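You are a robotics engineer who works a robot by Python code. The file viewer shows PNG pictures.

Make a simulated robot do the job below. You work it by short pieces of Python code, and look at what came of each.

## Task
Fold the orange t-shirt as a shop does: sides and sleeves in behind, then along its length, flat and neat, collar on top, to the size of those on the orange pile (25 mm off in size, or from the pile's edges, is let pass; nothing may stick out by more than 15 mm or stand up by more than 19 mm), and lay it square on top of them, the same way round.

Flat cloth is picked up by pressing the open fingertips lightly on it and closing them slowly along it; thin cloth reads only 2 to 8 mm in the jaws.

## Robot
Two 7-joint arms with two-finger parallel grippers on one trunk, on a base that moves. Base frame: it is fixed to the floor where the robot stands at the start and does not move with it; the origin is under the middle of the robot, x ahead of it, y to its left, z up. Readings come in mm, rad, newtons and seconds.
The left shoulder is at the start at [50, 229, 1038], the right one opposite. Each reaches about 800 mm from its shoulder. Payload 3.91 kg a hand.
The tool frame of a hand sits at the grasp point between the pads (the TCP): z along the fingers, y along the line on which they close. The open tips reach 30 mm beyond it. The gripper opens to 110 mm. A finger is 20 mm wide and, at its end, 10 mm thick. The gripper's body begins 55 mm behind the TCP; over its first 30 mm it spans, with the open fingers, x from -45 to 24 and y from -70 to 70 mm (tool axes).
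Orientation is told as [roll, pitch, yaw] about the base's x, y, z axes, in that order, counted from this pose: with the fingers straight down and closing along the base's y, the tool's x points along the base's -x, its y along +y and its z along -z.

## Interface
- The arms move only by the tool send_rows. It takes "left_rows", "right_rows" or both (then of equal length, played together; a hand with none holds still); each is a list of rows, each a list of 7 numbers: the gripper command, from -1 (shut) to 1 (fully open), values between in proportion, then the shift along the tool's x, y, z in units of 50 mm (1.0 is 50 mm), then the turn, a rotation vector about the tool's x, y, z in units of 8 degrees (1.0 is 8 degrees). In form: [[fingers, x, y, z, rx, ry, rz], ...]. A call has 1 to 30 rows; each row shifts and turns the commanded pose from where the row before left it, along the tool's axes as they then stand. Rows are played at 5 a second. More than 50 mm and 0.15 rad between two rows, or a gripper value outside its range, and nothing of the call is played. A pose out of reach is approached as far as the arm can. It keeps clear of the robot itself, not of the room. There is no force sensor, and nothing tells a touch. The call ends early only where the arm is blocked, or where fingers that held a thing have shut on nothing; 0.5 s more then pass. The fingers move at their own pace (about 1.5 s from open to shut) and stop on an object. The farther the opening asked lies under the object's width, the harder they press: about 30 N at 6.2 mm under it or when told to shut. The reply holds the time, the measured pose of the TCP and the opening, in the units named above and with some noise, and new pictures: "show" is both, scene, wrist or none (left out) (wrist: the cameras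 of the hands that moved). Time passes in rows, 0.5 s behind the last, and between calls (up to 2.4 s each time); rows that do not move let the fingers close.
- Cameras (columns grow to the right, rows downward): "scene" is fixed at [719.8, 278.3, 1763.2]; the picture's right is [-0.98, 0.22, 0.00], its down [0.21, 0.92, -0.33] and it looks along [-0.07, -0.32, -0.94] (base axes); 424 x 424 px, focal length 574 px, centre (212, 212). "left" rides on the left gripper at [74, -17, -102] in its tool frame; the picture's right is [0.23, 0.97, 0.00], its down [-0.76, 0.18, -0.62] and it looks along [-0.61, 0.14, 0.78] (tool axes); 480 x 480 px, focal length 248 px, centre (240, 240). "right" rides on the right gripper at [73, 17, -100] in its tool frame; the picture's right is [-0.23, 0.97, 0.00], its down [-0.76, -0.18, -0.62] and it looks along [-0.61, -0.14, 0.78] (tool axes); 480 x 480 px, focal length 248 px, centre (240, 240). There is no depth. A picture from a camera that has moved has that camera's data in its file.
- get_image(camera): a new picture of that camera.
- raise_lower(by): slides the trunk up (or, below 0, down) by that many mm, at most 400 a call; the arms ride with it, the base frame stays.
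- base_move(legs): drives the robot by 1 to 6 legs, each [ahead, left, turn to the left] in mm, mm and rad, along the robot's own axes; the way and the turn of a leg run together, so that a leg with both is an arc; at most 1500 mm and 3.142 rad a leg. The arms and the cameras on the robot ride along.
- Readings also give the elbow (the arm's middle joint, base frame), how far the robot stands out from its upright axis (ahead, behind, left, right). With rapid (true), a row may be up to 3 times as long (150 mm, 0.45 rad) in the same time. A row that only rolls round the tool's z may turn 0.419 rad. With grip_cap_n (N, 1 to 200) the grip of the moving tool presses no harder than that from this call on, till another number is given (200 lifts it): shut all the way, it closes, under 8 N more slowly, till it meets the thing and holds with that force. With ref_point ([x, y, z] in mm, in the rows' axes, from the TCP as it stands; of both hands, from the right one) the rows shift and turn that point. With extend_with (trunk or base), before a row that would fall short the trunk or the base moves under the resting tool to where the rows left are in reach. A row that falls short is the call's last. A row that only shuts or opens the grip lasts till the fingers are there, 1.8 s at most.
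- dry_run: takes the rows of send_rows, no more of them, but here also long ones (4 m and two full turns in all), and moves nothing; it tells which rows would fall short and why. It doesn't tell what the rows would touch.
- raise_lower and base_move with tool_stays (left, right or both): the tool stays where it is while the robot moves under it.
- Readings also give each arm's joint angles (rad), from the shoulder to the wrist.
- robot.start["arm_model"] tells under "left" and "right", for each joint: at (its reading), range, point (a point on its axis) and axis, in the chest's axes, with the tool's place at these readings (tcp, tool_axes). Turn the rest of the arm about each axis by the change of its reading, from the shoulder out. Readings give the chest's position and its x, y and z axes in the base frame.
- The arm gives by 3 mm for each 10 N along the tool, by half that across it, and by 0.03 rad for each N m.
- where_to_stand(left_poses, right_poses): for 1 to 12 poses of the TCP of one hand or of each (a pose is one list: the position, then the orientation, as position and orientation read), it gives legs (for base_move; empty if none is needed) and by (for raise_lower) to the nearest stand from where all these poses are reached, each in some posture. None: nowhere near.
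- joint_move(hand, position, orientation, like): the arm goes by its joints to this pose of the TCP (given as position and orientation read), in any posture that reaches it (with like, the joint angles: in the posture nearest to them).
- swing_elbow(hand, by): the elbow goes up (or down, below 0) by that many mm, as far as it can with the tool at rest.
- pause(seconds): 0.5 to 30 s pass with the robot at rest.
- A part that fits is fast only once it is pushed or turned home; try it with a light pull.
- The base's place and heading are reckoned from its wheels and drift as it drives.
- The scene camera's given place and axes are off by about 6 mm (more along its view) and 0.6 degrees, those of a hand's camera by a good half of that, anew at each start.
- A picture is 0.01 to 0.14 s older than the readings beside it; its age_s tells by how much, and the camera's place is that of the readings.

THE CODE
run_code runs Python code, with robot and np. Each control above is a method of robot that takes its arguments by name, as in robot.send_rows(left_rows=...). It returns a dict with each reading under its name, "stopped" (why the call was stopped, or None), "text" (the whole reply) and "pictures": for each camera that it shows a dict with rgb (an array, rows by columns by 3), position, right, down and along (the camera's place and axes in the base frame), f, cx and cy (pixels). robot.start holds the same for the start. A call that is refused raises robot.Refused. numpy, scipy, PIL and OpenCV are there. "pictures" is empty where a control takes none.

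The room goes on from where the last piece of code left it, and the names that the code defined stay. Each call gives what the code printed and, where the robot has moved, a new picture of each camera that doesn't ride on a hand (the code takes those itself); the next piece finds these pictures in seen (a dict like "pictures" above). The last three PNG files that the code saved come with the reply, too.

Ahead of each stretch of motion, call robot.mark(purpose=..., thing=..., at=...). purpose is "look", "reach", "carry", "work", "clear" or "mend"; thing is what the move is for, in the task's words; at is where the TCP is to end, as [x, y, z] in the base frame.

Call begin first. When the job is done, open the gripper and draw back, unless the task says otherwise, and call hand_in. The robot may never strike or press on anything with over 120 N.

Request:
begin()

```text
The code runs in /workdir/runs/start0.
clock: 0.0
left_position: [410.0, 329.1, 1124.9]
left_orientation: [0.007, -0.002, 0.007]
left_gripper_width: 109.9
left_joint angles: [-0.297, 2.389, 0.602, 1.546, 2.34, -1.719, 0.417]
left_elbow: [134.1, 433.0, 1256.9]
right_position: [400.0, -113.5, 1114.1]
right_orientation: [0.003, 0.005, -0.007]
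right_gripper_width: 109.9
right_joint angles: [2.477, 0.485, -1.929, 1.593, -0.784, 1.682, -2.128]
right_elbow: [230.0, -356.8, 1256.9]
trunk travel left (down, up): [-258.0, 245.0]
robot x, y, heading: [-1.3, -2.7, 0.001]
stands out: [460.0, 300.0, 510.0, 430.0]
chest position: [0.1, -0.0, 1038.2]
chest axes: [[1.0, 0.0, 0.0], [0.0, 1.0, 0.0], [0.0, 0.0, 1.0]]
at 0 s; pictures: scene
```

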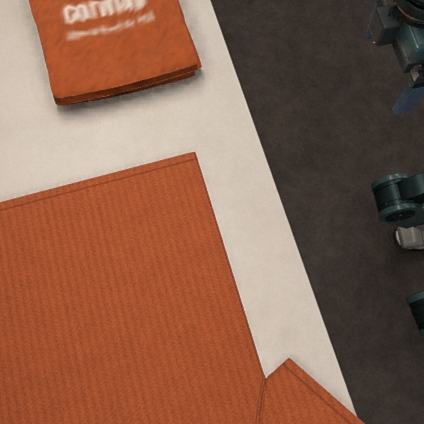

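```python
import json
print(robot.start.keys())
print(robot.start['text'] if 'text' in robot.start else '')
print(robot.start['arm_model'])
from PIL import Image
def save(p,name,s=2):
    im=Image.fromarray(p['rgb']); im=im.resize((im.width*s,im.height*s),Image.LANCZOS); im.save(name)
P={}
for c in ['scene','left','right']:
    r=robot.get_image(camera=c)
    p=r['pictures'][c]; P[c]=p
    print(c,{k:v for k,v in p.items() if k!='rgb'})
    save(p,c+'.png')
```

```text
dict_keys(['stopped', 'text', 'clock', 'left_position', 'left_orientation', 'left_gripper_width', 'left_joint angles', 'left_elbow', 'right_position', 'right_orientation', 'right_gripper_width', 'right_joint angles', 'right_elbow', 'trunk travel left (down, up)', 'robot x, y, heading', 'stands out', 'chest position', 'chest axes', 'pictures', 'arm_model'])
clock: 0.0
left_position: [410.0, 329.1, 1124.9]
left_orientation: [0.007, -0.002, 0.007]
left_gripper_width: 109.9
left_joint angles: [-0.297, 2.389, 0.602, 1.546, 2.34, -1.719, 0.417]
left_elbow: [134.1, 433.0, 1256.9]
right_position: [400.0, -113.5, 1114.1]
right_orientation: [0.003, 0.005, -0.007]
right_gripper_width: 109.9
right_joint angles: [2.477, 0.485, -1.929, 1.593, -0.784, 1.682, -2.128]
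right_elbow: [230.0, -356.8, 1256.9]
trunk travel left (down, up): [-258.0, 245.0]
robot x, y, heading: [-1.3, -2.7, 0.001]
stands out: [460.0, 300.0, 510.0, 430.0]
chest position: [0.1, -0.0, 1038.2]
chest axes: [[1.0, 0.0, 0.0], [0.0, 1.0, 0.0], [0.0, 0.0, 1.0]]
{'left': {'at': [-0.29618, 2.38866, 0.60214, 1.54619, 2.34118, -1.71967, 0.41783], 'range': [[-1.15192, 2.96706], [-0.40143, 2.56563], [-2.56563, 2.56563], [0.03491, 2.51327], [-2.86234, 2.86234], [-2.00713, 2.00713], [-3.00197, 3.00197]], 'point': [[50.0, 164.6, 0.0], [50.0, 229.0, 0.0], [69.8, 292.6, 64.9], [134.0, 432.7, 219.0], [224.9, 408.5, 247.0], [409.7, 327.7, 277.0], [409.8, 328.1, 222.0]], 'axis': [[0.0, -1.0, 0.0], [0.9565, 0.0, -0.2919], [-0.213, -0.6838, -0.6979], [0.3773, 0.6014, -0.7043], [-0.9062, 0.3964, -0.147], [-0.3996, -0.9166, -0.0079], [-0.0019, -0.0077, 1.0]], 'slides': [False, False, False, False, False, False, False], 'tcp': [410.1, 329.1, 87.0], 'tool_axes': [[-1.0, -0.0067, -0.002], [-0.0067, 0.9999, 0.0077], [0.0019, 0.0077, -1.0]]}, 'right': {'at': [2.47697, 0.48503, -1.92929, 1.59418, -0.78383, 1.68232, -2.12825], 'range': [[-1.15192, 2.96706], [-0.40143, 2.56563], [-2.56563, 2.56563], [0.03491, 2.51327], [-2.86234, 2.86234], [-2.00713, 2.00713], [-3.00197, 3.00197]], 'point': [[50.0, -164.6, 0.0], [50.0, -229.0, 0.0], [100.7, -272.4, 64.8], [230.1, -357.0, 218.4], [292.4, -285.3, 243.0], [401.0, -114.2, 265.7], [400.7, -114.0, 210.7]], 'axis': [[0.0, -1.0, 0.0], [0.7871, 0.0, -0.6168], [0.5457, -0.4662, 0.6963], [-0.6362, 0.3104, 0.7063], [0.5325, 0.8391, 0.111], [-0.8447, 0.5352, 0.0067], [-0.0058, 0.0034, -1.0]], 'slides': [False, False, False, False, False, False, False], 'tcp': [399.9, -113.5, 75.7], 'tool_axes': [[-1.0, 0.0072, 0.0059], [0.0073, 1.0, 0.0033], [-0.0058, 0.0034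, -1.0]]}}
scene {'position': array([ 719.8,  278.3, 1763.2]), 'right': array([-0.976 ,  0.2179,  0.    ]), 'down': array([ 0.2055,  0.9207, -0.3318]), 'along': array([-0.0723, -0.3238, -0.9434]), 'f': 573.6, 'cx': 212.0, 'cy': 212.0, 'age_s': 0.026}
left {'position': array([ 335.5,  309.8, 1227.2]), 'right': array([-0.2357,  0.9718,  0.0084]), 'down': array([0.7592, 0.1788, 0.6259]), 'along': array([ 0.6066,  0.1539, -0.7799]), 'f': 248.5, 'cx': 240.0, 'cy': 240.0, 'age_s': 0.039}
right {'position': array([ 327.8,  -96.3, 1215. ]), 'right': array([0.2321, 0.9727, 0.003 ]), 'down': array([ 0.7649, -0.1844,  0.6171]), 'along': array([ 0.6009, -0.1409, -0.7869]), 'f': 248.5, 'cx': 240.0, 'cy': 240.0, 'age_s': 0.04}
at 0 s; pictures: scene.png, left.png, right.png
```

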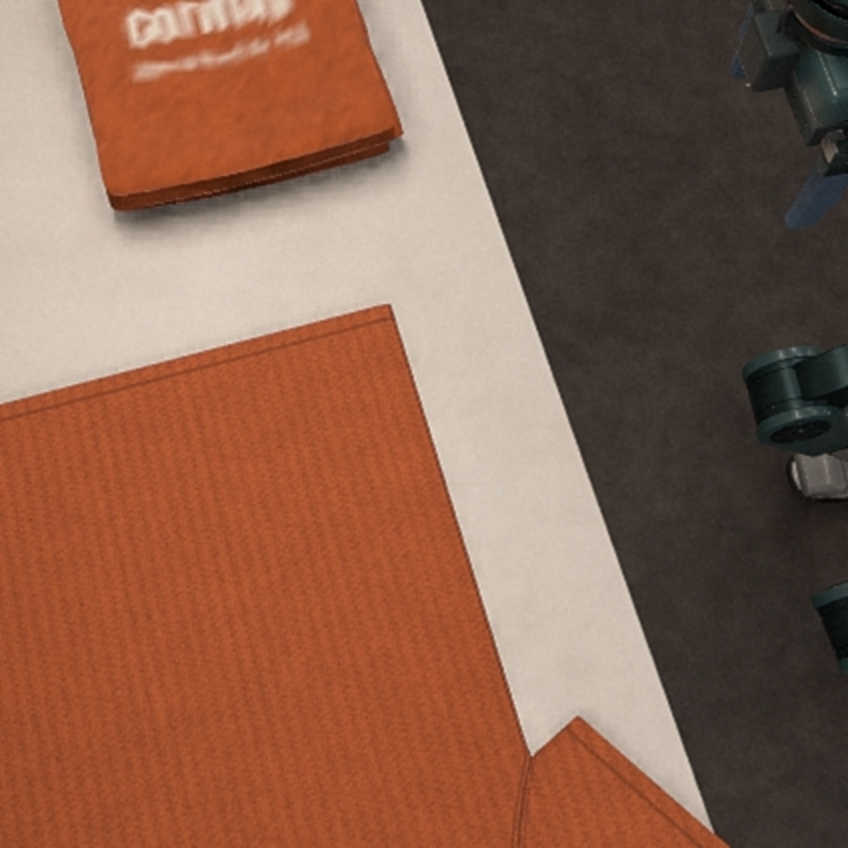

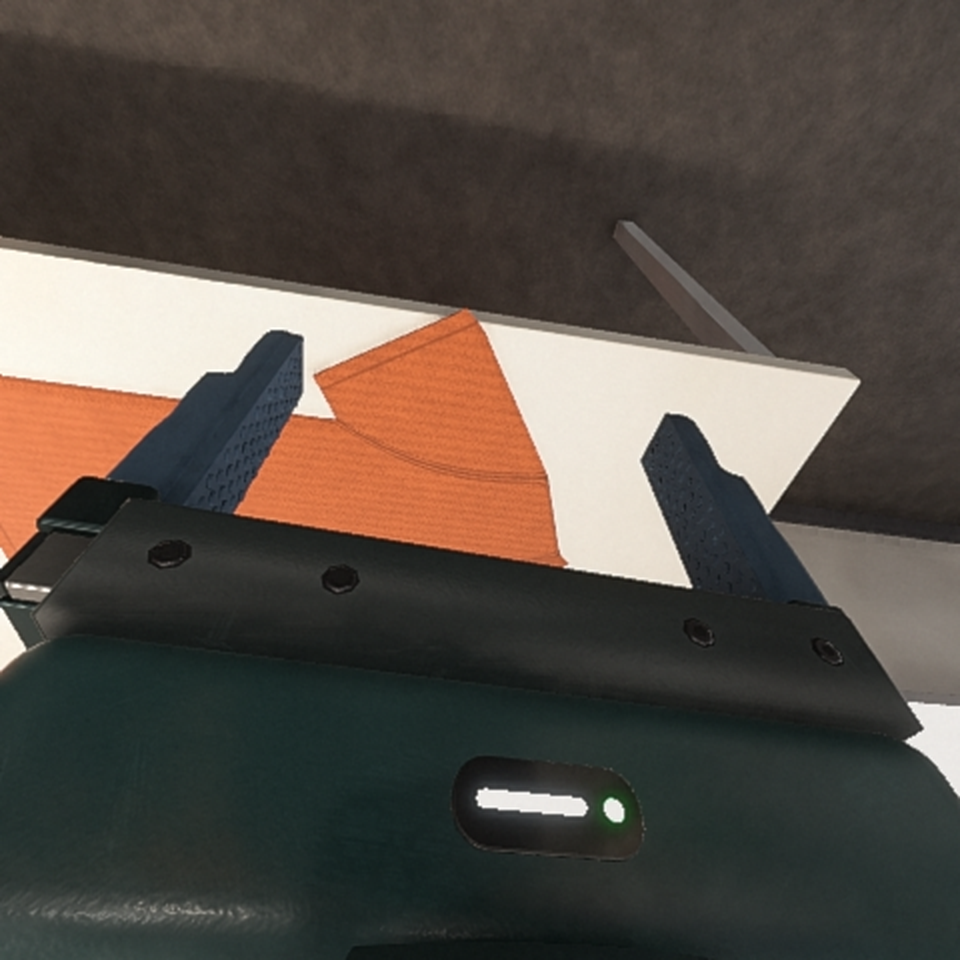

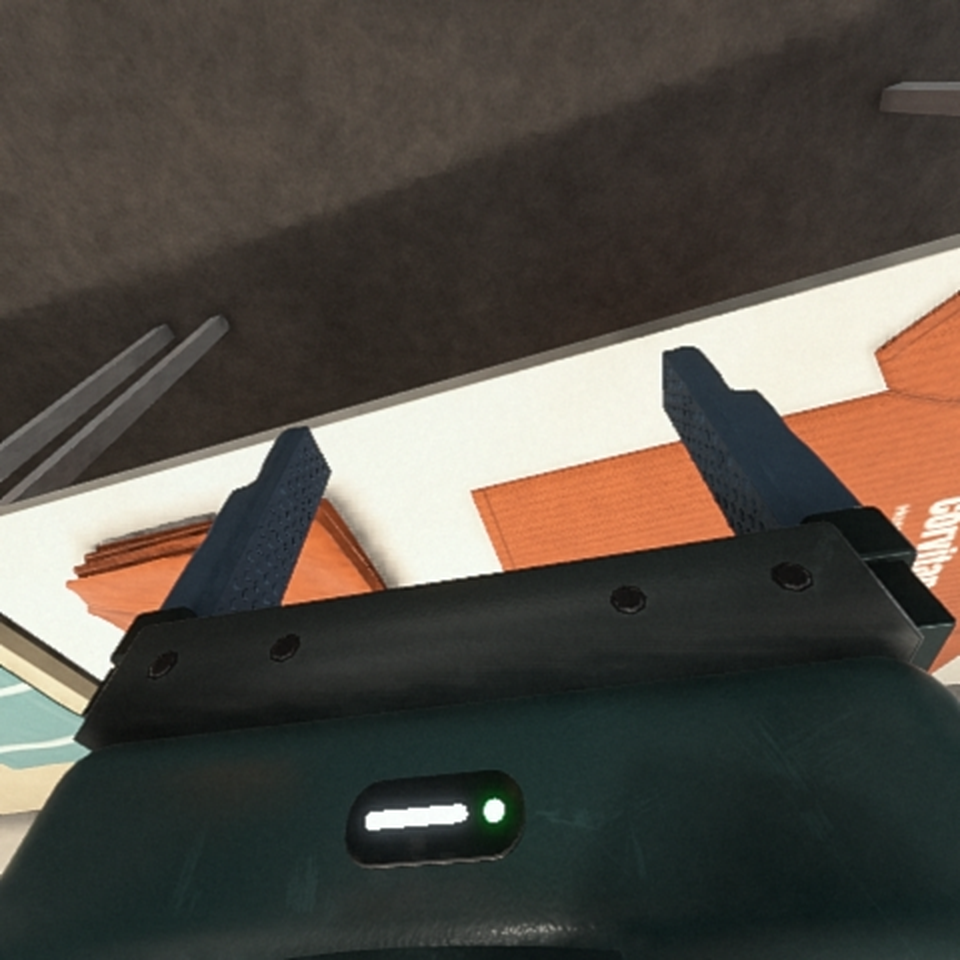

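```python
import cv2
def ray(p,u,v):
    d=p['along']+p['right']*(u-p['cx'])/p['f']+p['down']*(v-p['cy'])/p['f']
    return p['position'],d/np.linalg.norm(d)
def tri(obs):
    A=np.zeros((3,3));b=np.zeros(3);R=[]
    for p,u,v in obs:
        o,d=ray(p,u,v);M=np.eye(3)-np.outer(d,d);A+=M;b+=M@o;R.append((o,M))
    x=np.linalg.solve(A,b)
    return x.round(1),[round(float(np.linalg.norm(M@(x-o))),1) for o,M in R]
def onz(p,u,v,z):
    o,d=ray(p,u,v);return o+d*(z-o[2])/d[2]
def proj(p,X):
    X=np.asarray(X,float)-p['position'];z=X@p['along']
    return np.stack([p['cx']+p['f']*(X@p['right'])/z,p['cy']+p['f']*(X@p['down'])/z],-1)
print(tri([(P['scene'],195,152.5),(P['right'],236,245.5)]))
print(tri([(P['scene'],289,358),(P['left'],157,188),(P['right'],438,177)]))
print(tri([(P['scene'],265.5,378),(P['left'],167,209),(P['right'],444,195)]))
```

```text
(array([ 652.6, -177.2,  802.3]), [5.1, 5.1])
(array([584.2, 213.4, 796.7]), [10.5, 1.8, 9.7])
(array([628.6, 234.9, 793.9]), [10.5, 2.6, 8.8])
at 0 s; pictures: none, as the robot has not moved
```

```python
def plan(p,z,x0=450,x1=1450,y0=-900,y1=900,s=0.6,grid=100):
    # image: up = +x, left = +y
    W=int((y1-y0)*s);H=int((x1-x0)*s)
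    yy=y1-(np.arange(W)+.5)/s; xx=x1-(np.arange(H)+.5)/s
    X,Y=np.meshgrid(xx,yy,indexing='ij')
    Pts=np.stack([X,Y,np.full_like(X,z)],-1)
    uv=proj(p,Pts).astype(np.float32)
    zz=(Pts-p['position'])@p['along']
    im=cv2.remap(p['rgb'],uv[...,0]-.5,uv[...,1]-.5,cv2.INTER_CUBIC); im[zz<1]=0
    im=np.ascontiguousarray(im)
    if grid:
        ov=im.copy()
        for x in np.arange(np.ceil(x0/grid)*grid,x1,grid):
            r=int((x1-x)*s);cv2.line(ov,(0,r),(W,r),(0,120,255),1);cv2.putText(im,str(int(x)),(2,r-2),0,.4,(0,255,0),1);cv2.putText(ov,str(int(x)),(2,r-2),0,.4,(0,255,0),1)
        for y in np.arange(np.ceil(y0/grid)*grid,y1,grid):
            c=int((y1-y)*s);cv2.line(ov,(c,0),(c,H),(0,120,255),1);cv2.putText(im,str(int(y)),(c+2,12),0,.4,(0,255,0),1);cv2.putText(ov,str(int(y)),(c+2,12),0,.4,(0,255,0),1)
        im=cv2.addWeighted(im,.65,ov,.35,0)
    return im
for c in P: Image.fromarray(plan(P[c],798,x0=400)).save('plan_'+c+'.png')
```

```text
at 0 s; pictures: plan_scene.png, plan_left.png, plan_right.png
```

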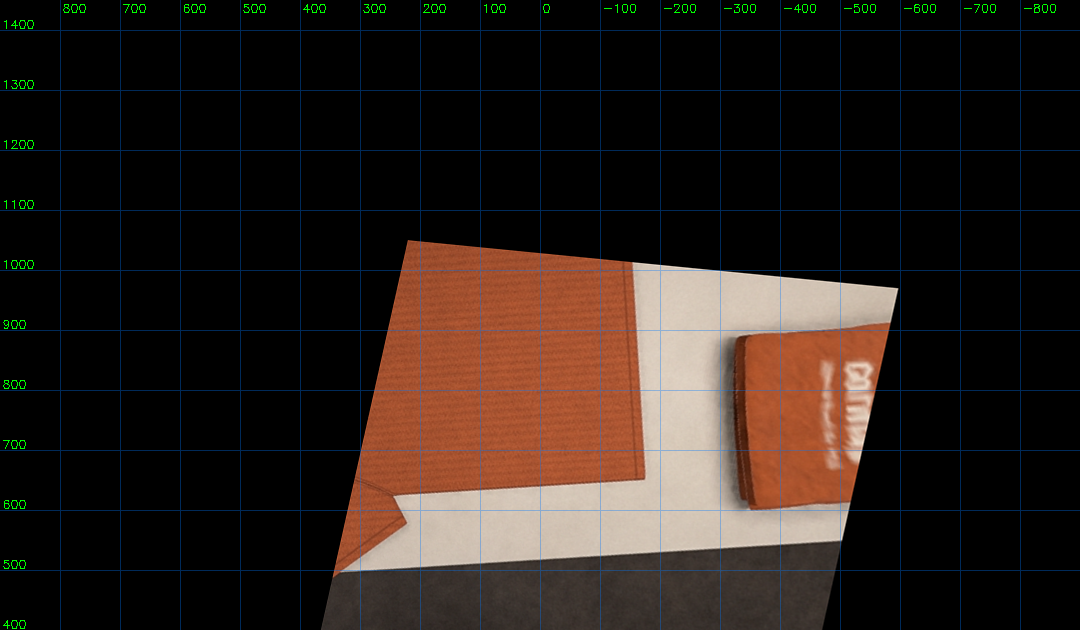

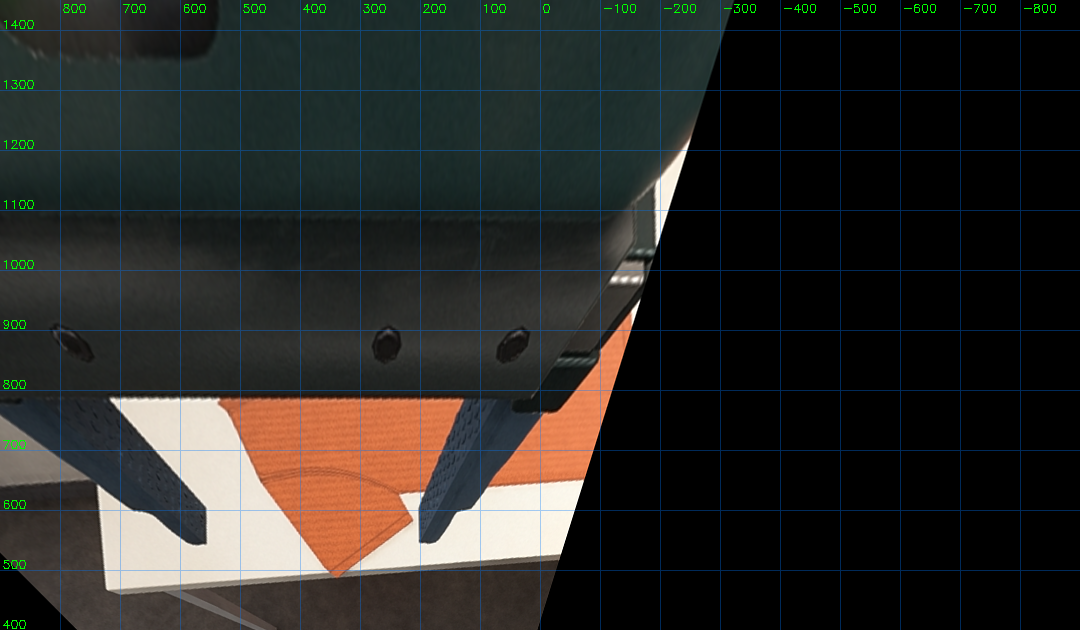

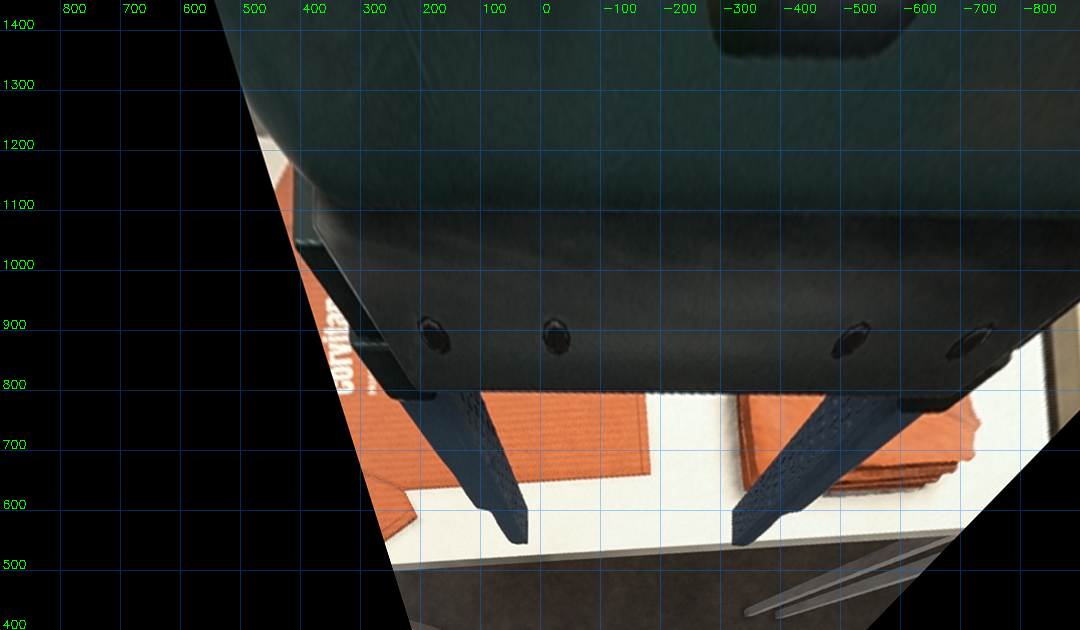

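```python
from scipy.spatial.transform import Rotation as Rot, Slerp
R0=np.diag([-1.,1,-1])
def Rm(rpy): return Rot.from_euler('xyz',rpy).as_matrix()@R0
def rpy_of(R): return Rot.from_matrix(R@R0.T).as_euler('xyz')
S=dict(robot.start)
def upd(r):
    for k,v in r.items():
        if k not in('pictures','text'): S[k]=v
    return r
def pose(h): return np.array(S[h+'_position'],float),Rm(S[h+'_orientation'])
def rows_from(p0,Rr,path):
    # path: list of (grip,pos,R), one per row
    rows=[];p=np.array(p0,float);R=Rr
    for g,q,Q in path:
        d=R.T@(np.asarray(q)-p)/50; w=Rot.from_matrix(R.T@Q).as_rotvec()/np.radians(8)
        rows.append([float(g)]+[float(a) for a in d]+[float(a) for a in w]); p=np.asarray(q,float);R=Q
    return rows
def seg(p0,Ra,p1,Rb,n,g0,g1=None,ease=False):
    g1=g0 if g1 is None else g1
    sl=Slerp([0,1],Rot.from_matrix([Ra,Rb]));out=[]
    for i in range(1,n+1):
        t=i/n
        s=(0.5*t+0.5*(3*t*t-2*t**3)) if ease else t
        out.append((g0+(g1-g0)*t,np.asarray(p0)+(np.asarray(p1)-np.asarray(p0))*s,sl(s).as_matrix()))
    return out
def status():
    for k in ['clock','left_position','left_orientation','left_gripper_width','left_joint angles','left_elbow','right_position','right_orientation','right_gripper_width','right_joint angles','right_elbow','robot x, y, heading','chest position','stands out','stopped']: print(k,S.get(k))
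print('wheel',onz(P['scene'],397,238,50))
pl,Rl=pose('left');pr,Rr=pose('right')
L=seg(pl,Rl,[490,330,1290],Rm([0,-0.38,0]),7,1,ease=True)
Rt=seg(pr,Rr,[490,-230,1290],Rm([0,-0.38,0]),7,1,ease=True)
r=robot.dry_run(left_rows=rows_from(pl,Rl,L),right_rows=rows_from(pr,Rr,Rt));print(r['text'])
```

```text
wheel [  44.54232569 -100.26980214   50.        ]
every row is in reach
at 0 s; pictures: scene
```

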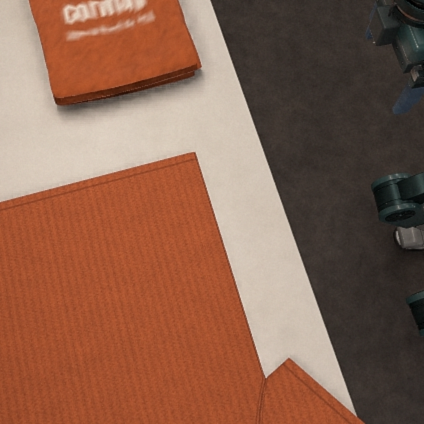

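```python
robot.mark(purpose='look',thing='orange t-shirt and orange pile',at=[490,330,1290])
r=upd(robot.send_rows(left_rows=rows_from(pl,Rl,L),right_rows=rows_from(pr,Rr,Rt),show='none'));status()
def snap(cams=('left','right','scene')):
    Q={}
    for c in cams:
        r=robot.get_image(camera=c);upd(r);Q[c]=r['pictures'][c]
    return Q
P1=snap()
save(P1['left'],'left.png');save(P1['right'],'right.png')
Image.fromarray(np.vstack([plan(P1[c],798,x0=400,x1=1500,y0=-1000,y1=900) for c in('left','right')])).save('plan.png')
```

```text
clock 2.2
left_position [489.8, 330.3, 1290.2]
left_orientation [-0.002, -0.38, 0.002]
left_gripper_width 109.9
left_joint angles [-0.681, 2.56, 1.496, 0.824, 1.751, -2.009, 0.269]
left_elbow [220.9, 383.1, 1247.2]
right_position [489.3, -230.8, 1289.8]
right_orientation [0.0, -0.382, 0.002]
right_gripper_width 109.9
right_joint angles [2.585, 0.428, -1.93, 0.915, -1.07, 1.859, -2.688]
right_elbow [209.0, -341.0, 1280.1]
robot x, y, heading [-1.3, -2.7, 0.001]
chest position [-0.0, -0.2, 1038.0]
stands out [510.0, 300.0, 440.0, 410.0]
stopped None
at 2 s; pictures: scene, left.png, right.png, plan.png
```

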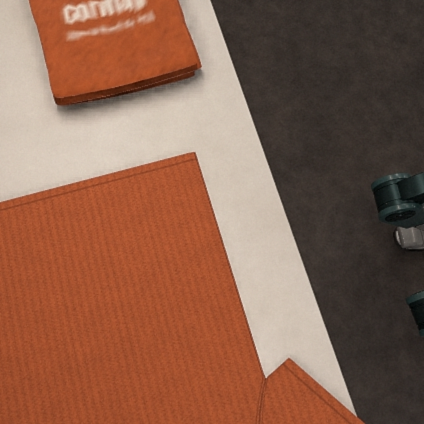

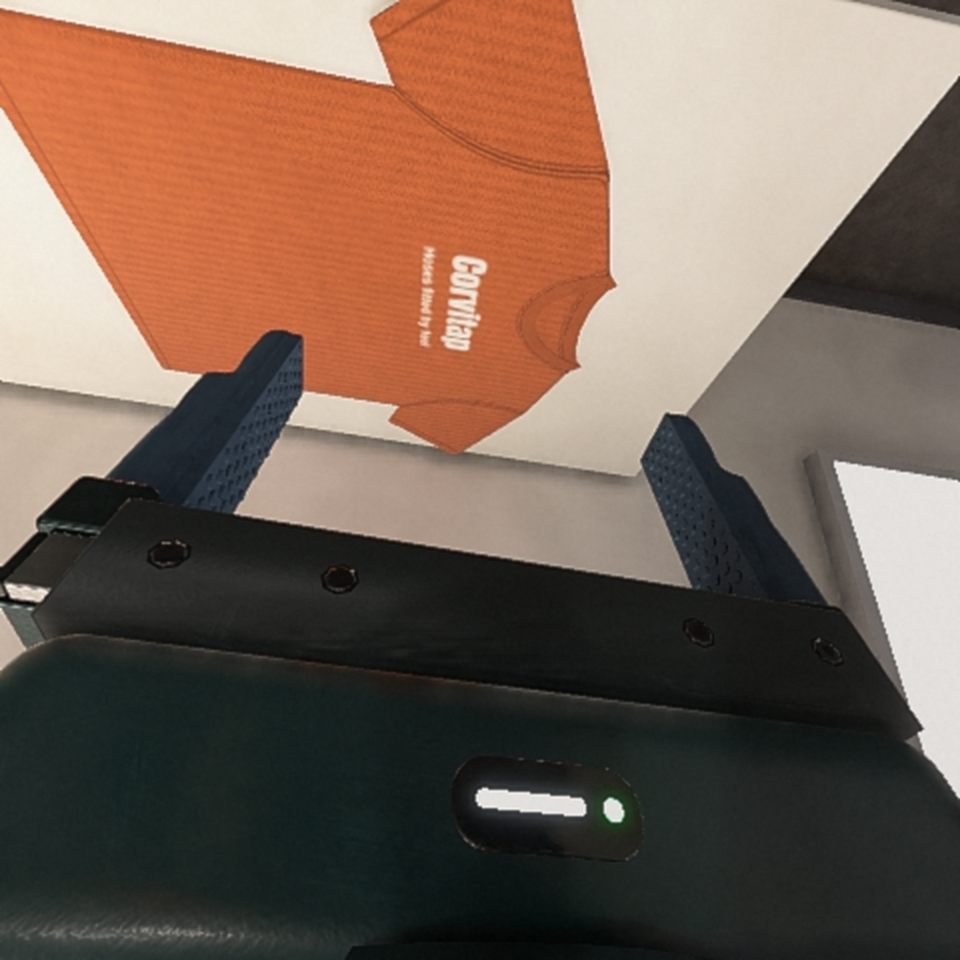

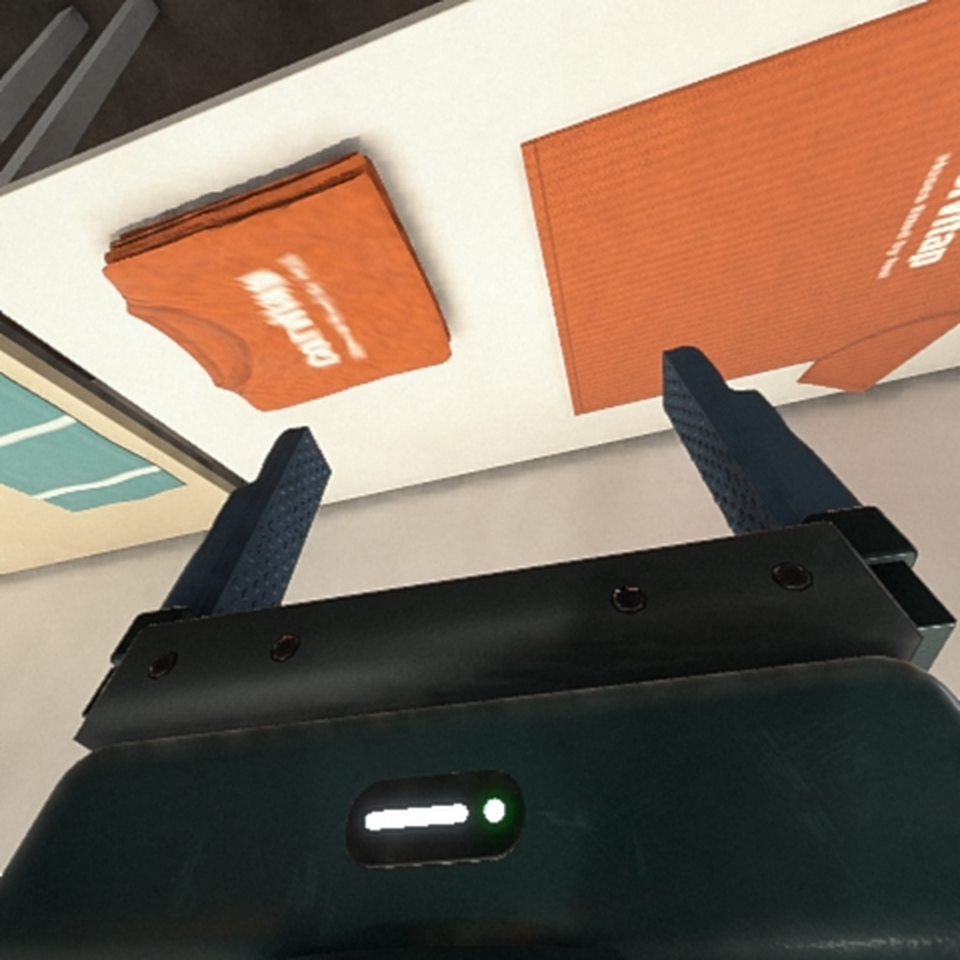

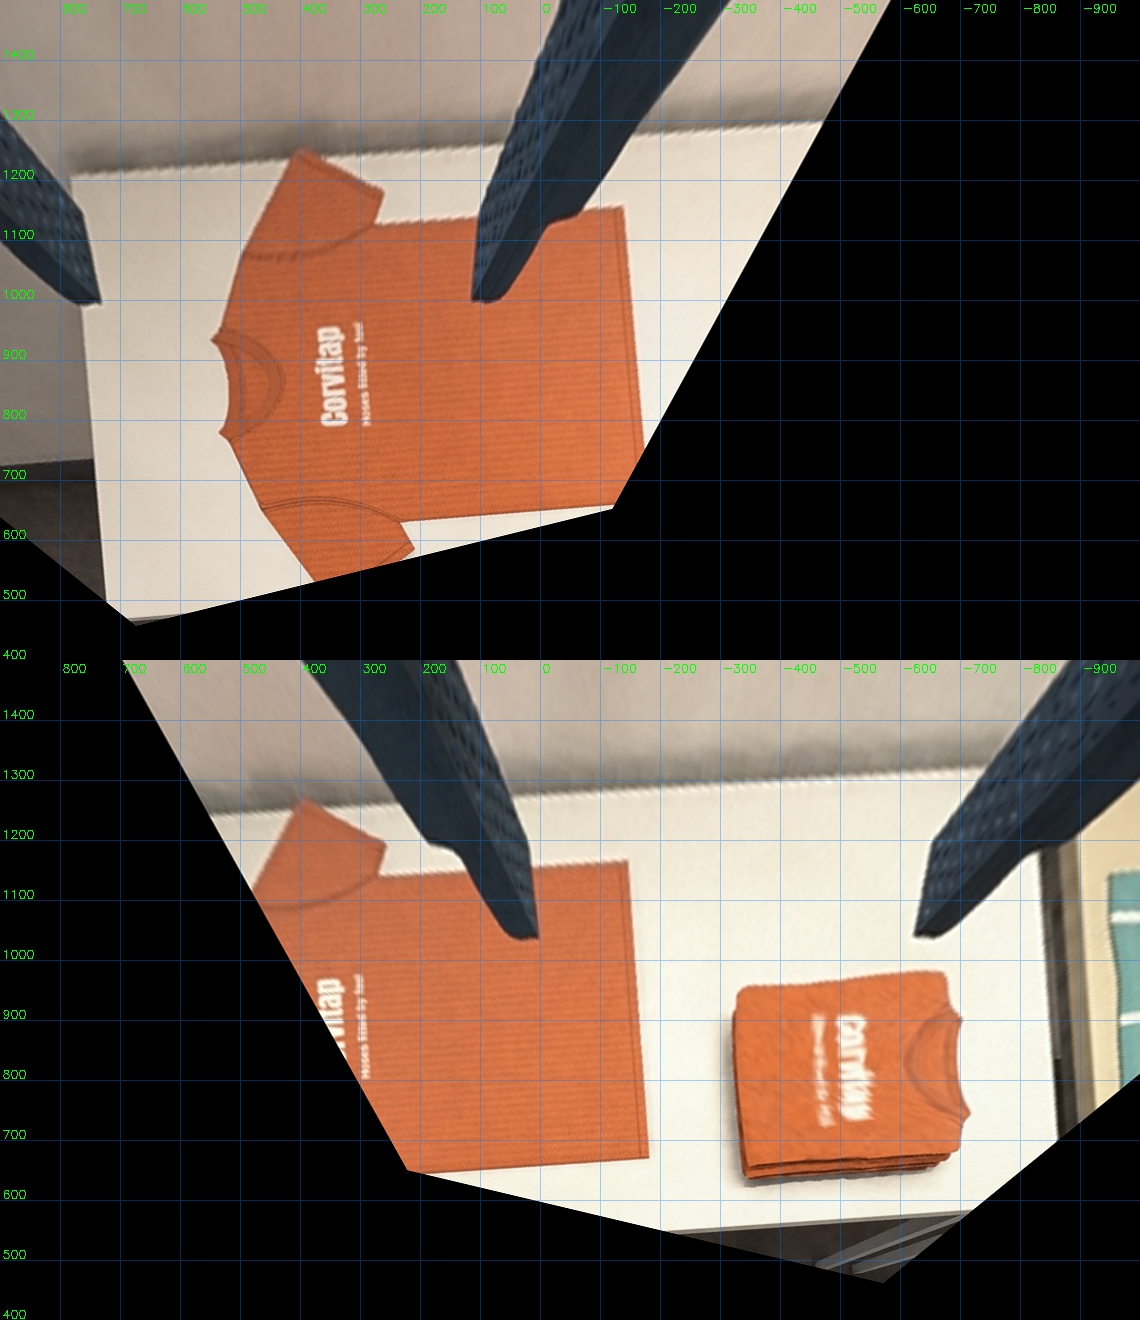

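```python
from scipy.optimize import least_squares
def tool_of(p,h):
    return None
views={'s':(P['scene'],'scene'),'l0':(P['left'],'left'),'r0':(P['right'],'right'),'l1':(P1['left'],'left'),'r1':(P1['right'],'right')}
obs={
'nsl':{'l1':(370,21),'l0':(314,376),'r0':(875,354),'s':(578,716)},
'narm':{'l1':(394,87),'l0':(334,419),'r0':(888,390),'s':(531,757)},
'nsh':{'l1':(609,176),'l0':(547,476)},
'ncol':{'l1':(616,286)},'fcol':{'l1':(580,367)},'fsh':{'l1':(523,412)},
'ftip':{'l1':(456,454),'r1':(863,392)},
'fsl':{'l1':(389,420),'r1':(797,381)},
'farm':{'l1':(398,405),'r1':(815,361)},
'fhem':{'l1':(163,367),'r1':(576,415)},
'nhem':{'r1':(521,144),'r0':(472,491),'s':(390,304)},
'ntip':{'l0':(468,309)},'tfl':{'l1':(637,476)},'tnl':{'l0':(860,381)}}
tiles=[]
for k,o in obs.items():
    for v,(a,b) in o.items():
        im=cv2.resize(views[v][0]['rgb'],None,fx=8,fy=8,interpolation=cv2.INTER_CUBIC)
        im=cv2.copyMakeBorder(im,80,80,80,80,cv2.BORDER_CONSTANT)
        t=im[b*4:b*4+160,a*4:a*4+160].copy();cv2.drawMarker(t,(80,80),(0,0,255),cv2.MARKER_CROSS,14,1);cv2.putText(t,k+' '+v,(2,12),0,.45,(0,120,0),1);tiles.append(t)
while len(tiles)%7:tiles.append(np.zeros((160,160,3),np.uint8))
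Image.fromarray(np.vstack([np.hstack(tiles[i:i+7]) for i in range(0,len(tiles),7)])).save('tiles.png')
def crop(p,u0,v0,u1,v1,s,name):
    Image.fromarray(cv2.resize(p['rgb'][v0:v1,u0:u1],None,fx=s,fy=s,interpolation=cv2.INTER_CUBIC)).save(name)
crop(P1['right'],40,60,240,220,5,'pile_r.png');crop(P['scene'],15,0,215,120,5,'pile_s.png')
```

```text
at 2 s; pictures: tiles.png, pile_r.png, pile_s.png
```

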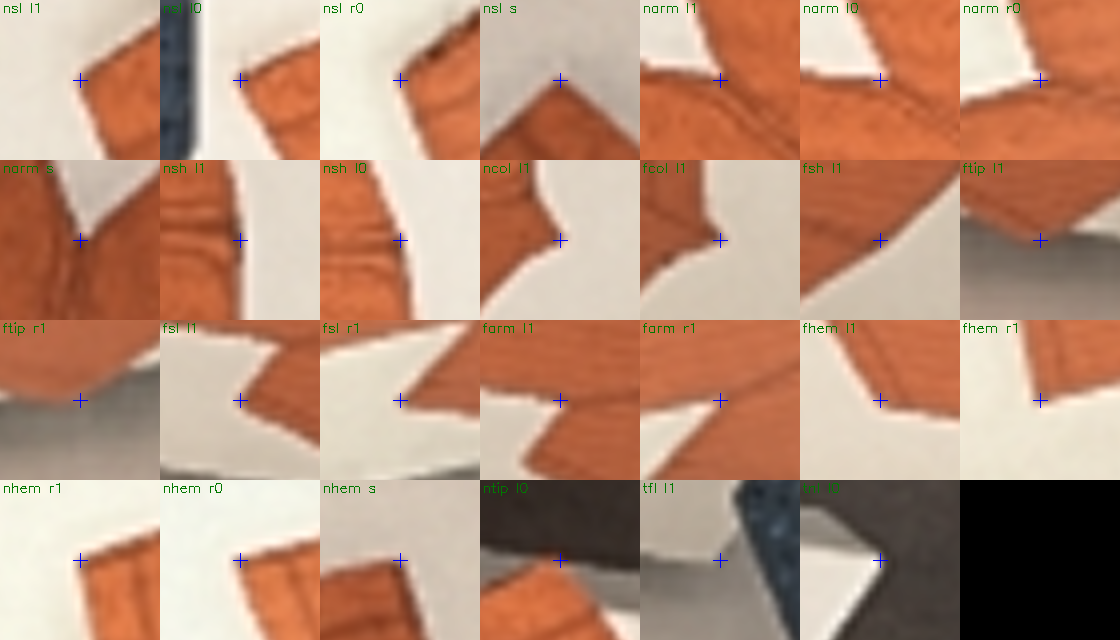

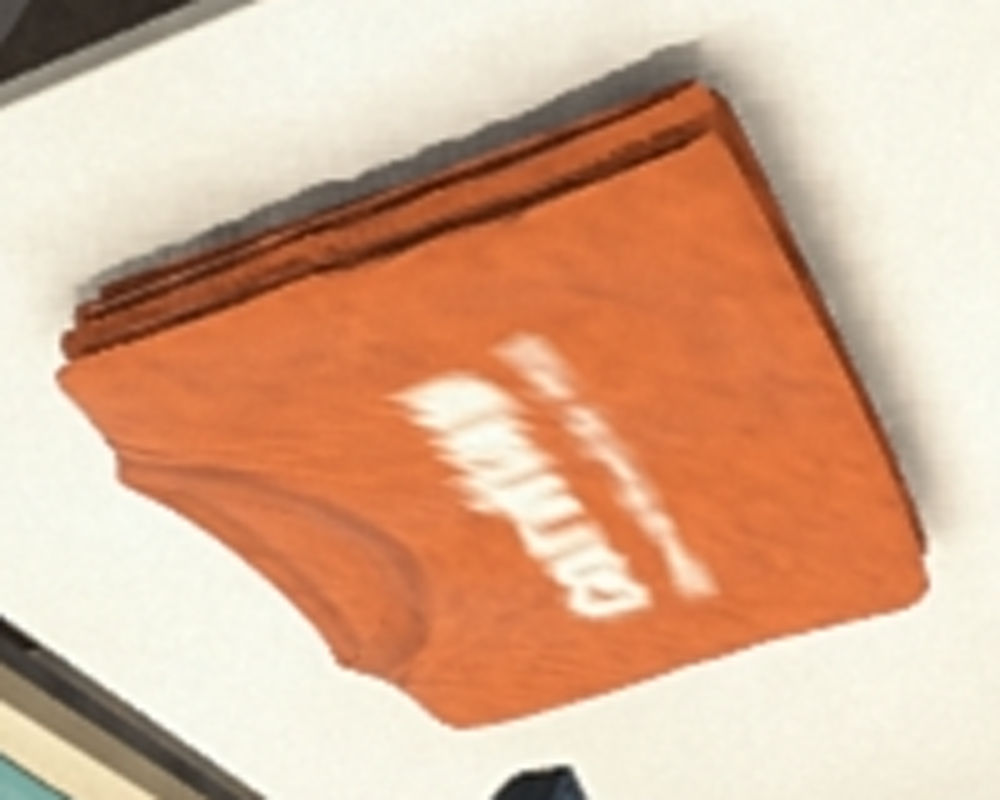

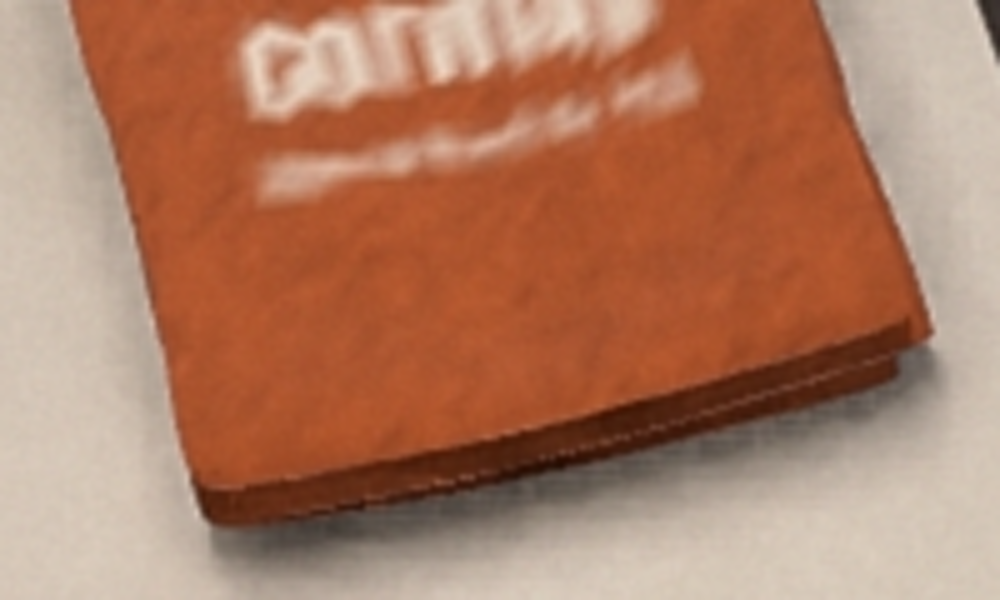

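```python
obs['narm']['l1']=(393,86);obs['narm']['l0']=(335,418.5);obs['narm']['r0']=(888,389);obs['narm']['s']=(532,757)
obs['fhem']['l1']=(162.5,368.5);obs['fsl']['r1']=(797,382.5);obs['farm']['l1']=(399,405.5)
def pr_(a,b):return (2*(40+a/5),2*(60+b/5))
def ps_(a,b):return (2*(15+a/5),2*(b/5))
pobs={'p_nf':{'r1':pr_(716,130),'s':ps_(908,314)},'p_ff':{'r1':pr_(926,600),'s':ps_(200,486)},
 'p_t1':{'r1':pr_(700,592),'s':ps_(262,182)},'p_t2':{'r1':pr_(512,342),'s':ps_(695,75)},'p_C':{'r1':pr_(648,603),'s':ps_(258,118)}}
def corr(p,c):
    B=np.stack([p['right'],p['down'],p['along']],1)
    q=dict(p);q['position']=p['position']+B@c[:3];B2=B@Rot.from_rotvec(c[3:]).as_matrix()
    q['right'],q['down'],q['along']=B2.T;return q
names=list(obs);pn=list(pobs)
def unpack(x):
    z=x[0];C={'scene':x[1:7],'left':x[7:13],'right':x[13:19]};off=x[19:31].reshape(4,3)
    pts=x[31:31+2*len(names)].reshape(-1,2);pp=x[31+2*len(names):].reshape(-1,3)
    V={}
    for k,(p,c) in views.items():
        q=corr(p,C[c])
        if k!='s':q['position']=q['position']+off[['l0','r0','l1','r1'].index(k)]
        V[k]=q
    return z,C,off,pts,pp,V
def res(x):
    z,C,off,pts,pp,V=unpack(x);r=[]
    for i,k in enumerate(names):
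        for v,uv in obs[k].items(): r+=list((proj(V[v],[*pts[i],z])-np.array(uv)/2)/(1.5 if k in('ftip','nsh') else .5))
    for i,k in enumerate(pn):
        for v,uv in pobs[k].items(): r+=list((proj(V[v],pp[i])-np.array(uv)/2)/1.2)
    r+=list(C['scene']/[4,4,8,.007,.007,.007])+list(C['left']/[2.5,2.5,4,.005,.005,.005])+list(C['right']/[2.5,2.5,4,.005,.005,.005])+list(off.ravel()/2)
    return np.array(r)
x0=[798]+[0]*30
for k in names:
    v,uv=list(obs[k].items())[0];x0+=list(onz(views[v][0],uv[0]/2,uv[1]/2,798)[:2])
for k in pn:
    v,uv=list(pobs[k].items())[0];x0+=list(onz(views[v][0],uv[0]/2,uv[1]/2,830))
sol=least_squares(res,np.array(x0,float),x_scale='jac');z,C,off,pts,pp,V=unpack(sol.x)
np.set_printoptions(precision=3,suppress=True,linewidth=150)
print(z,np.sqrt(np.linalg.inv(sol.jac.T@sol.jac)[0,0]),sol.cost,C,off)
F=dict(zip(names,pts))
for k in F:print(k,F[k].round(1))
for k,v in zip(pn,pp):print(k,v.round(1))
zp=pp[:,2].mean()
for k,(a,b) in {'nf':(716,130),'ff':(928,600),'nc':(56,375),'ncol':(120,480),'fcol':(337,662),'fc':(455,730),'nb':(698,82),'nb2':(100,290)}.items():
    u,v=pr_(a,b);print(k,onz(V['r1'],u/2,v/2,zp).round(1))
```

```text
793.942212351971 5.386941121014171 10.537828051272298 {'scene': array([-2.805, -1.038,  9.423,  0.003, -0.01 , -0.003]), 'left': array([ 1.382,  1.184,  0.335, -0.004, -0.001,  0.004]), 'right': array([-1.075, -0.445, -5.98 ,  0.001,  0.004, -0.005])} [[ 0.777  0.286  0.731]
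 [ 0.909  0.257  0.879]
 [-0.212  0.721 -0.429]
 [-2.062 -0.682 -0.712]]
nsl [588.7 212.5]
narm [632.5 235.2]
nsh [657.3 470.4]
ncol [786.3 540.4]
fcol [943.  553.6]
fsh [1082.4  500.3]
ftip [1262.2  407. ]
fsl [1187.9  262.4]
farm [1135.9  276.5]
fhem [1162.  -140.9]
nhem [ 663.2 -182.2]
ntip [492.  342.4]
tfl [1217.7  794.3]
tnl [473.6 730.4]
p_nf [ 626.3 -336.4  844.6]
p_ff [ 892.  -319.   849.4]
p_t1 [ 852.1 -441.1  851.2]
p_t2 [ 684.9 -455.4  850.7]
p_C [ 849.9 -470.   852.2]
nf [ 623.7 -335.1  849.6]
ff [ 894.5 -320.1  849.6]
nc [ 650.3 -653.6  849.6]
ncol [ 705.4 -672.   849.6]
fcol [ 845.7 -658.7  849.6]
fc [ 920.1 -631.4  849.6]
nb [ 605.9 -334.8  849.6]
nb2 [ 621.6 -604.7  849.6]
at 2 s; pictures: none, as the robot has not moved
```

```python
im=P1['scene']['rgb'][130:380,330:424].astype(float)
im=(255*(im/255)**0.55).clip(0,255).astype(np.uint8)
Image.fromarray(cv2.resize(im,None,fx=4,fy=4,interpolation=cv2.INTER_CUBIC)).save('rob.png')
for uv in [(372,185),(398,212),(393,238),(407,300)]:
    print(uv,[onz(V['s'],*uv,zz).round(0) for zz in (0,200,400,600,800)])
th=np.radians(4.3);U=np.array([np.cos(th),np.sin(th),0]);Vv=np.array([-np.sin(th),np.cos(th),0]);O=np.array([912.6,-161.6,0])
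def W(u,v,z): return O+U*u+Vv*v+np.array([0,0,z])
def uvz(p): p=np.array(p,float); p=np.append(p,0) if len(p)==2 else p; return np.array([(p-O)@U,(p-O)@Vv,p[2]])
for k in F:print(k,uvz(F[k]).round(0))
def HR(yaw,tilt=0):
    # tilt>0: fingers point toward +u
    return Rot.from_rotvec(-Vv*tilt).as_matrix()@Rm([0,0,th+yaw])
def PO(p,R):return [float(a) for a in p]+[float(a) for a in rpy_of(R)]
way=[(-137,822,0),(-230,1335,0.3),(-40,1070,0.3),(-320,830,0.5)]
r=robot.where_to_stand(left_poses=[PO(W(u,650,z),HR(-np.pi/2,t)) for u,z,t in way],right_poses=[PO(W(u,25,z),HR(np.pi/2,t)) for u,z,t in way]);print(r['text'])
```

```text
(372, 185) [array([  70., -316.,    0.]), array([ 144., -249.,  200.]), array([ 218., -182.,  400.]), array([ 293., -115.,  600.]), array([367., -47., 800.])]
(398, 212) [array([  16., -208.,    0.]), array([  97., -153.,  200.]), array([177., -98., 400.]), array([258., -43., 600.]), array([338.,  12., 800.])]
(393, 238) [array([  60., -128.,    0.]), array([135., -82., 200.]), array([211., -36., 400.]), array([286.,  10., 600.]), array([362.,  55., 800.])]
(407, 300) [array([81., 71.,  0.]), array([154.,  94., 200.]), array([227., 117., 400.]), array([300., 140., 600.]), array([373., 164., 800.])]
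nsl [-295.  397.    0.]
narm [-250.  417.    0.]
nsh [-207.  649.    0.]
ncol [-73. 710.   0.]
fcol [ 84. 711.   0.]
fsh [219. 647.   0.]
ftip [391. 541.   0.]
fsl [306. 402.   0.]
farm [255. 420.   0.]
fhem [250.   2.   0.]
nhem [-250.   -2.    0.]
ntip [-382.  534.    0.]
tfl [376. 930.   0.]
tnl [-371.  922.    0.]
legs: [[300.0, 75.0, 0.0]]
by: 200.0
at 2 s; pictures: scene, rob.png
```

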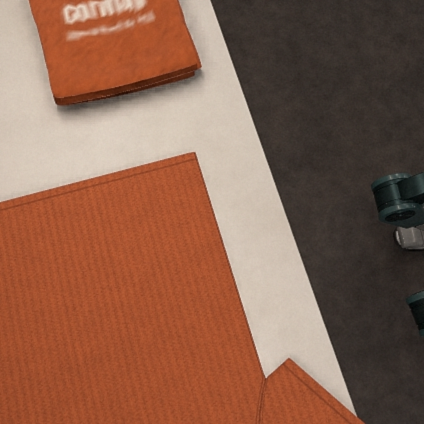

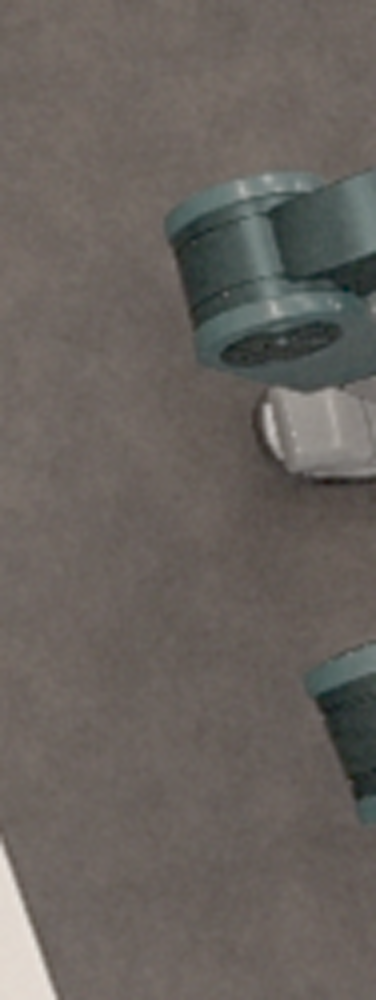

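```python
AM=robot.start['arm_model']
def fk(h,q):
    m=AM[h];R=np.eye(3);t=np.zeros(3);ax=[];pt=[]
    for i in range(7):
        a=np.array(m['axis'][i]);a=a/np.linalg.norm(a);p=np.array(m['point'][i])
        ax.append(R@a);pt.append(R@p+t)
        Ri=Rot.from_rotvec(a*(q[i]-m['at'][i])).as_matrix()
        t=t+R@(p-Ri@p);R=R@Ri
    T=np.array(m['tool_axes']).T;T=Rot.from_matrix(T).as_matrix()
    return R@np.array(m['tcp'])+t,R@T,np.array(ax),np.array(pt)
for h in('left','right'):
    p,R,ax,pt=fk(h,S[h+'_joint angles']);print(p+S['chest position'],rpy_of(R),np.linalg.norm(pt[3]-pt[1]),np.linalg.norm(pt[5]-pt[3]),np.linalg.norm(p-pt[5]))
def ik(h,p,R,q0,it=40):
    rg=np.array(AM[h]['range']);mid=rg.mean(1);half=(rg[:,1]-rg[:,0])/2;q=np.array(q0,float)
    for k in range(it):
        pp_,RR,ax,pt=fk(h,q)
        e=np.r_[(p-pp_)/300,Rot.from_matrix(R@RR.T).as_rotvec()]
        J=np.vstack([(np.cross(ax,pp_-pt)/300).T,ax.T])
        Ji=J.T@np.linalg.inv(J@J.T+1e-3*np.eye(6));n=(q-mid)/half
        dq=Ji@e+((np.eye(7)-np.linalg.pinv(J)@J)@(-0.15*n**5) if k<it-6 else 0)
        dq*=min(1,.3/(abs(dq).max()+1e-9));q=np.clip(q+dq,rg[:,0],rg[:,1])
    pp_,RR,ax,pt=fk(h,q)
    return q,np.linalg.norm(p-pp_)+300*np.linalg.norm(Rot.from_matrix(R@RR.T).as_rotvec()),pt
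def sim(h,poses,stand,q0,verbose=True,n=4):
    # stand: x,y,heading,chest z
    Rb=Rot.from_euler('z',stand[2]).as_matrix();c=np.array([stand[0],stand[1],stand[3]]);q=np.array(q0);rg=np.array(AM[h]['range'])
    p0,Ra,_,_=fk(h,q);out=[]
    for p,R in poses:
        p1=Rb.T@(p-c);R1=Rb.T@R;emax=0
        for g,pp_,RR in seg(p0,Ra,p1,R1,n,0):
            q,e,pt=ik(h,pp_,RR,q,20);emax=max(emax,e)
        p0,Ra=p1,R1;m=np.minimum(q-rg[:,0],rg[:,1]-q)
        out.append((emax,m.min(),q,Rb@pt[3]+c))
        if verbose:print(h,uvz(p).round(0),'err %.1f margin %.2f j%d'%(emax,m.min(),m.argmin()+1),q.round(2),(Rb@pt[3]+c).round(0))
    return out
def tipp(u,v,z,R): return W(u,v,z)-R[:,2]*30
way=[(-140,900,0),(-140,792,0),(-140,1000,0.1),(-320,1310,0.3),(-280,1290,0.3),(-35,1040,0.4),(-310,800,0.5)]
for st in [(-620,338,1188),(-620,338,1238)]:
    b=W(st[0],st[1],0);print(b)
    for h,v,yw in(('left',655,-np.pi/2),('right',22,np.pi/2)):
        sim(h,[(tipp(u,v,z,HR(yw,t)),HR(yw,t)) for u,z,t in way],(b[0],b[1],th,st[2]),S[h+'_joint angles'])
```

```text
[ 489.935  330.199 1290.544] [-0.002 -0.381  0.003] 310.661779725706 300.66485322276816 190.00557975930417
[ 489.131 -230.851 1290.167] [ 0.001 -0.382  0.003] 310.6743771175187 300.6583685817823 190.00447066838552
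[269.002 128.962   0.   ]
left [-140.  655.  930.] err 0.0 margin 0.09 j1 [-1.06  2.37  0.58  1.65  1.95 -0.96 -1.  ] [ 495.  584. 1285.]
left [-140.  655.  822.] err 95.5 margin 0.00 j1 [-1.15  2.56  0.39  1.52  2.09 -0.63 -1.06] [ 537.  542. 1278.]
left [-143.  655. 1030.] err 7.8 margin 0.29 j2 [-0.81  2.28  0.61  1.76  1.94 -1.11 -0.96] [ 447.  601. 1322.]
left [-329.  655. 1339.] err 0.0 margin 0.21 j6 [ 0.2   2.17  0.65  1.89  2.32 -1.8  -0.93] [ 262.  608. 1372.]
left [-289.  655. 1319.] err 0.0 margin 0.31 j6 [ 0.08  2.19  0.65  1.87  2.26 -1.7  -0.95] [ 284.  607. 1377.]
left [ -47.  655. 1068.] err 0.0 margin 0.21 j2 [-0.88  2.36  0.71  1.56  1.83 -0.93 -0.97] [ 471.  584. 1321.]
left [-324.  655.  826.] err 4.0 margin 0.00 j1 [-1.15  2.01  0.08  2.38  0.   -0.85  0.44] [ 411.  650. 1224.]
right [-140.   22.  930.] err 317.3 margin 0.00 j7 [ 1.5   1.   -1.68  1.65 -1.63  1.4  -3.  ] [ 537. -332. 1172.]
right [-140.   22.  822.] err 319.6 margin 0.00 j7 [ 1.46  0.89 -1.98  1.51 -1.62  1.07 -3.  ] [ 560. -308. 1157.]
right [-143.   22. 1030.] err 311.2 margin 0.00 j7 [ 1.76  1.07 -1.72  1.77 -1.54  1.49 -3.  ] [ 519. -345. 1217.]
right [-329.   22. 1339.] err 301.7 margin 0.00 j6 [ 2.08  1.   -0.86  1.77 -0.99  2.01 -3.  ] [ 506. -336. 1288.]
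right [-289.   22. 1319.] err 304.4 margin 0.00 j6 [ 1.99  1.01 -0.9   1.77 -1.14  2.01 -3.  ] [ 512. -337. 1273.]
right [ -47.   22. 1068.] err 322.8 margin 0.00 j7 [ 1.78  0.95 -1.7   1.57 -1.68  1.29 -3.  ] [ 545. -322. 1226.]
right [-324.   22.  826.] err 258.5 margin 0.00 j5 [ 1.39  1.46 -2.31  2.38 -2.86  0.9  -3.  ] [ 405. -398. 1166.]
[269.002 128.962   0.   ]
left [-140.  655.  930.] err 10.0 margin 0.00 j1 [-1.15  2.44  0.52  1.6   1.97 -0.82 -1.01] [ 515.  571. 1321.]
left [-140.  655.  822.] err 192.2 margin 0.00 j1 [-1.15  2.57  0.35  1.46  2.13 -0.52 -1.08] [ 537.  542. 1328.]
left [-143.  655. 1030.] err 85.0 margin 0.26 j1 [-0.9   2.31  0.56  1.77  1.89 -0.98 -0.93] [ 464.  597. 1360.]
left [-329.  655. 1339.] err 0.0 margin 0.30 j6 [ 0.26  2.08  0.54  2.06  2.26 -1.71 -0.88] [ 257.  623. 1398.]
left [-289.  655. 1319.] err 0.0 margin 0.41 j6 [ 0.12  2.12  0.54  2.03  2.19 -1.6  -0.91] [ 278.  620. 1408.]
left [ -47.  655. 1068.] err 0.0 margin 0.19 j2 [-0.96  2.38  0.65  1.58  1.78 -0.81 -0.92] [ 484.  582. 1359.]
left [-324.  655.  826.] err 167.9 margin 0.00 j1 [-1.15  2.29  0.06  2.28 -0.21 -0.91  0.86] [ 479.  608. 1303.]
right [-140.   22.  930.] err 317.8 margin 0.00 j7 [ 1.46  0.97 -1.79  1.6  -1.65  1.26 -3.  ] [ 545. -325. 1213.]
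right [-140.   22.  822.] err 325.7 margin 0.00 j7 [ 1.38  0.82 -2.04  1.4  -1.61  0.95 -3.  ] [ 571. -292. 1186.]
right [-143.   22. 1030.] err 311.9 margin 0.00 j7 [ 1.76  1.06 -1.88  1.77 -1.57  1.34 -3.  ] [ 522. -343. 1264.]
right [-329.   22. 1339.] err 280.7 margin 0.00 j6 [ 1.89  1.12 -0.77  1.99 -1.04  2.01 -3.  ] [ 493. -357. 1299.]
right [-289.   22. 1319.] err 276.5 margin 0.00 j6 [ 1.76  1.09 -0.76  1.96 -1.2   2.01 -3.  ] [ 506. -352. 1282.]
right [ -47.   22. 1068.] err 311.2 margin 0.00 j7 [ 1.75  0.95 -1.81  1.58 -1.71  1.15 -3.  ] [ 546. -322. 1269.]
right [-324.   22.  826.] err 252.6 margin 0.00 j5 [ 1.05  1.35 -2.09  2.25 -2.86  0.87 -3.  ] [ 426. -389. 1187.]
at 2 s; pictures: none, as the robot has not moved
```

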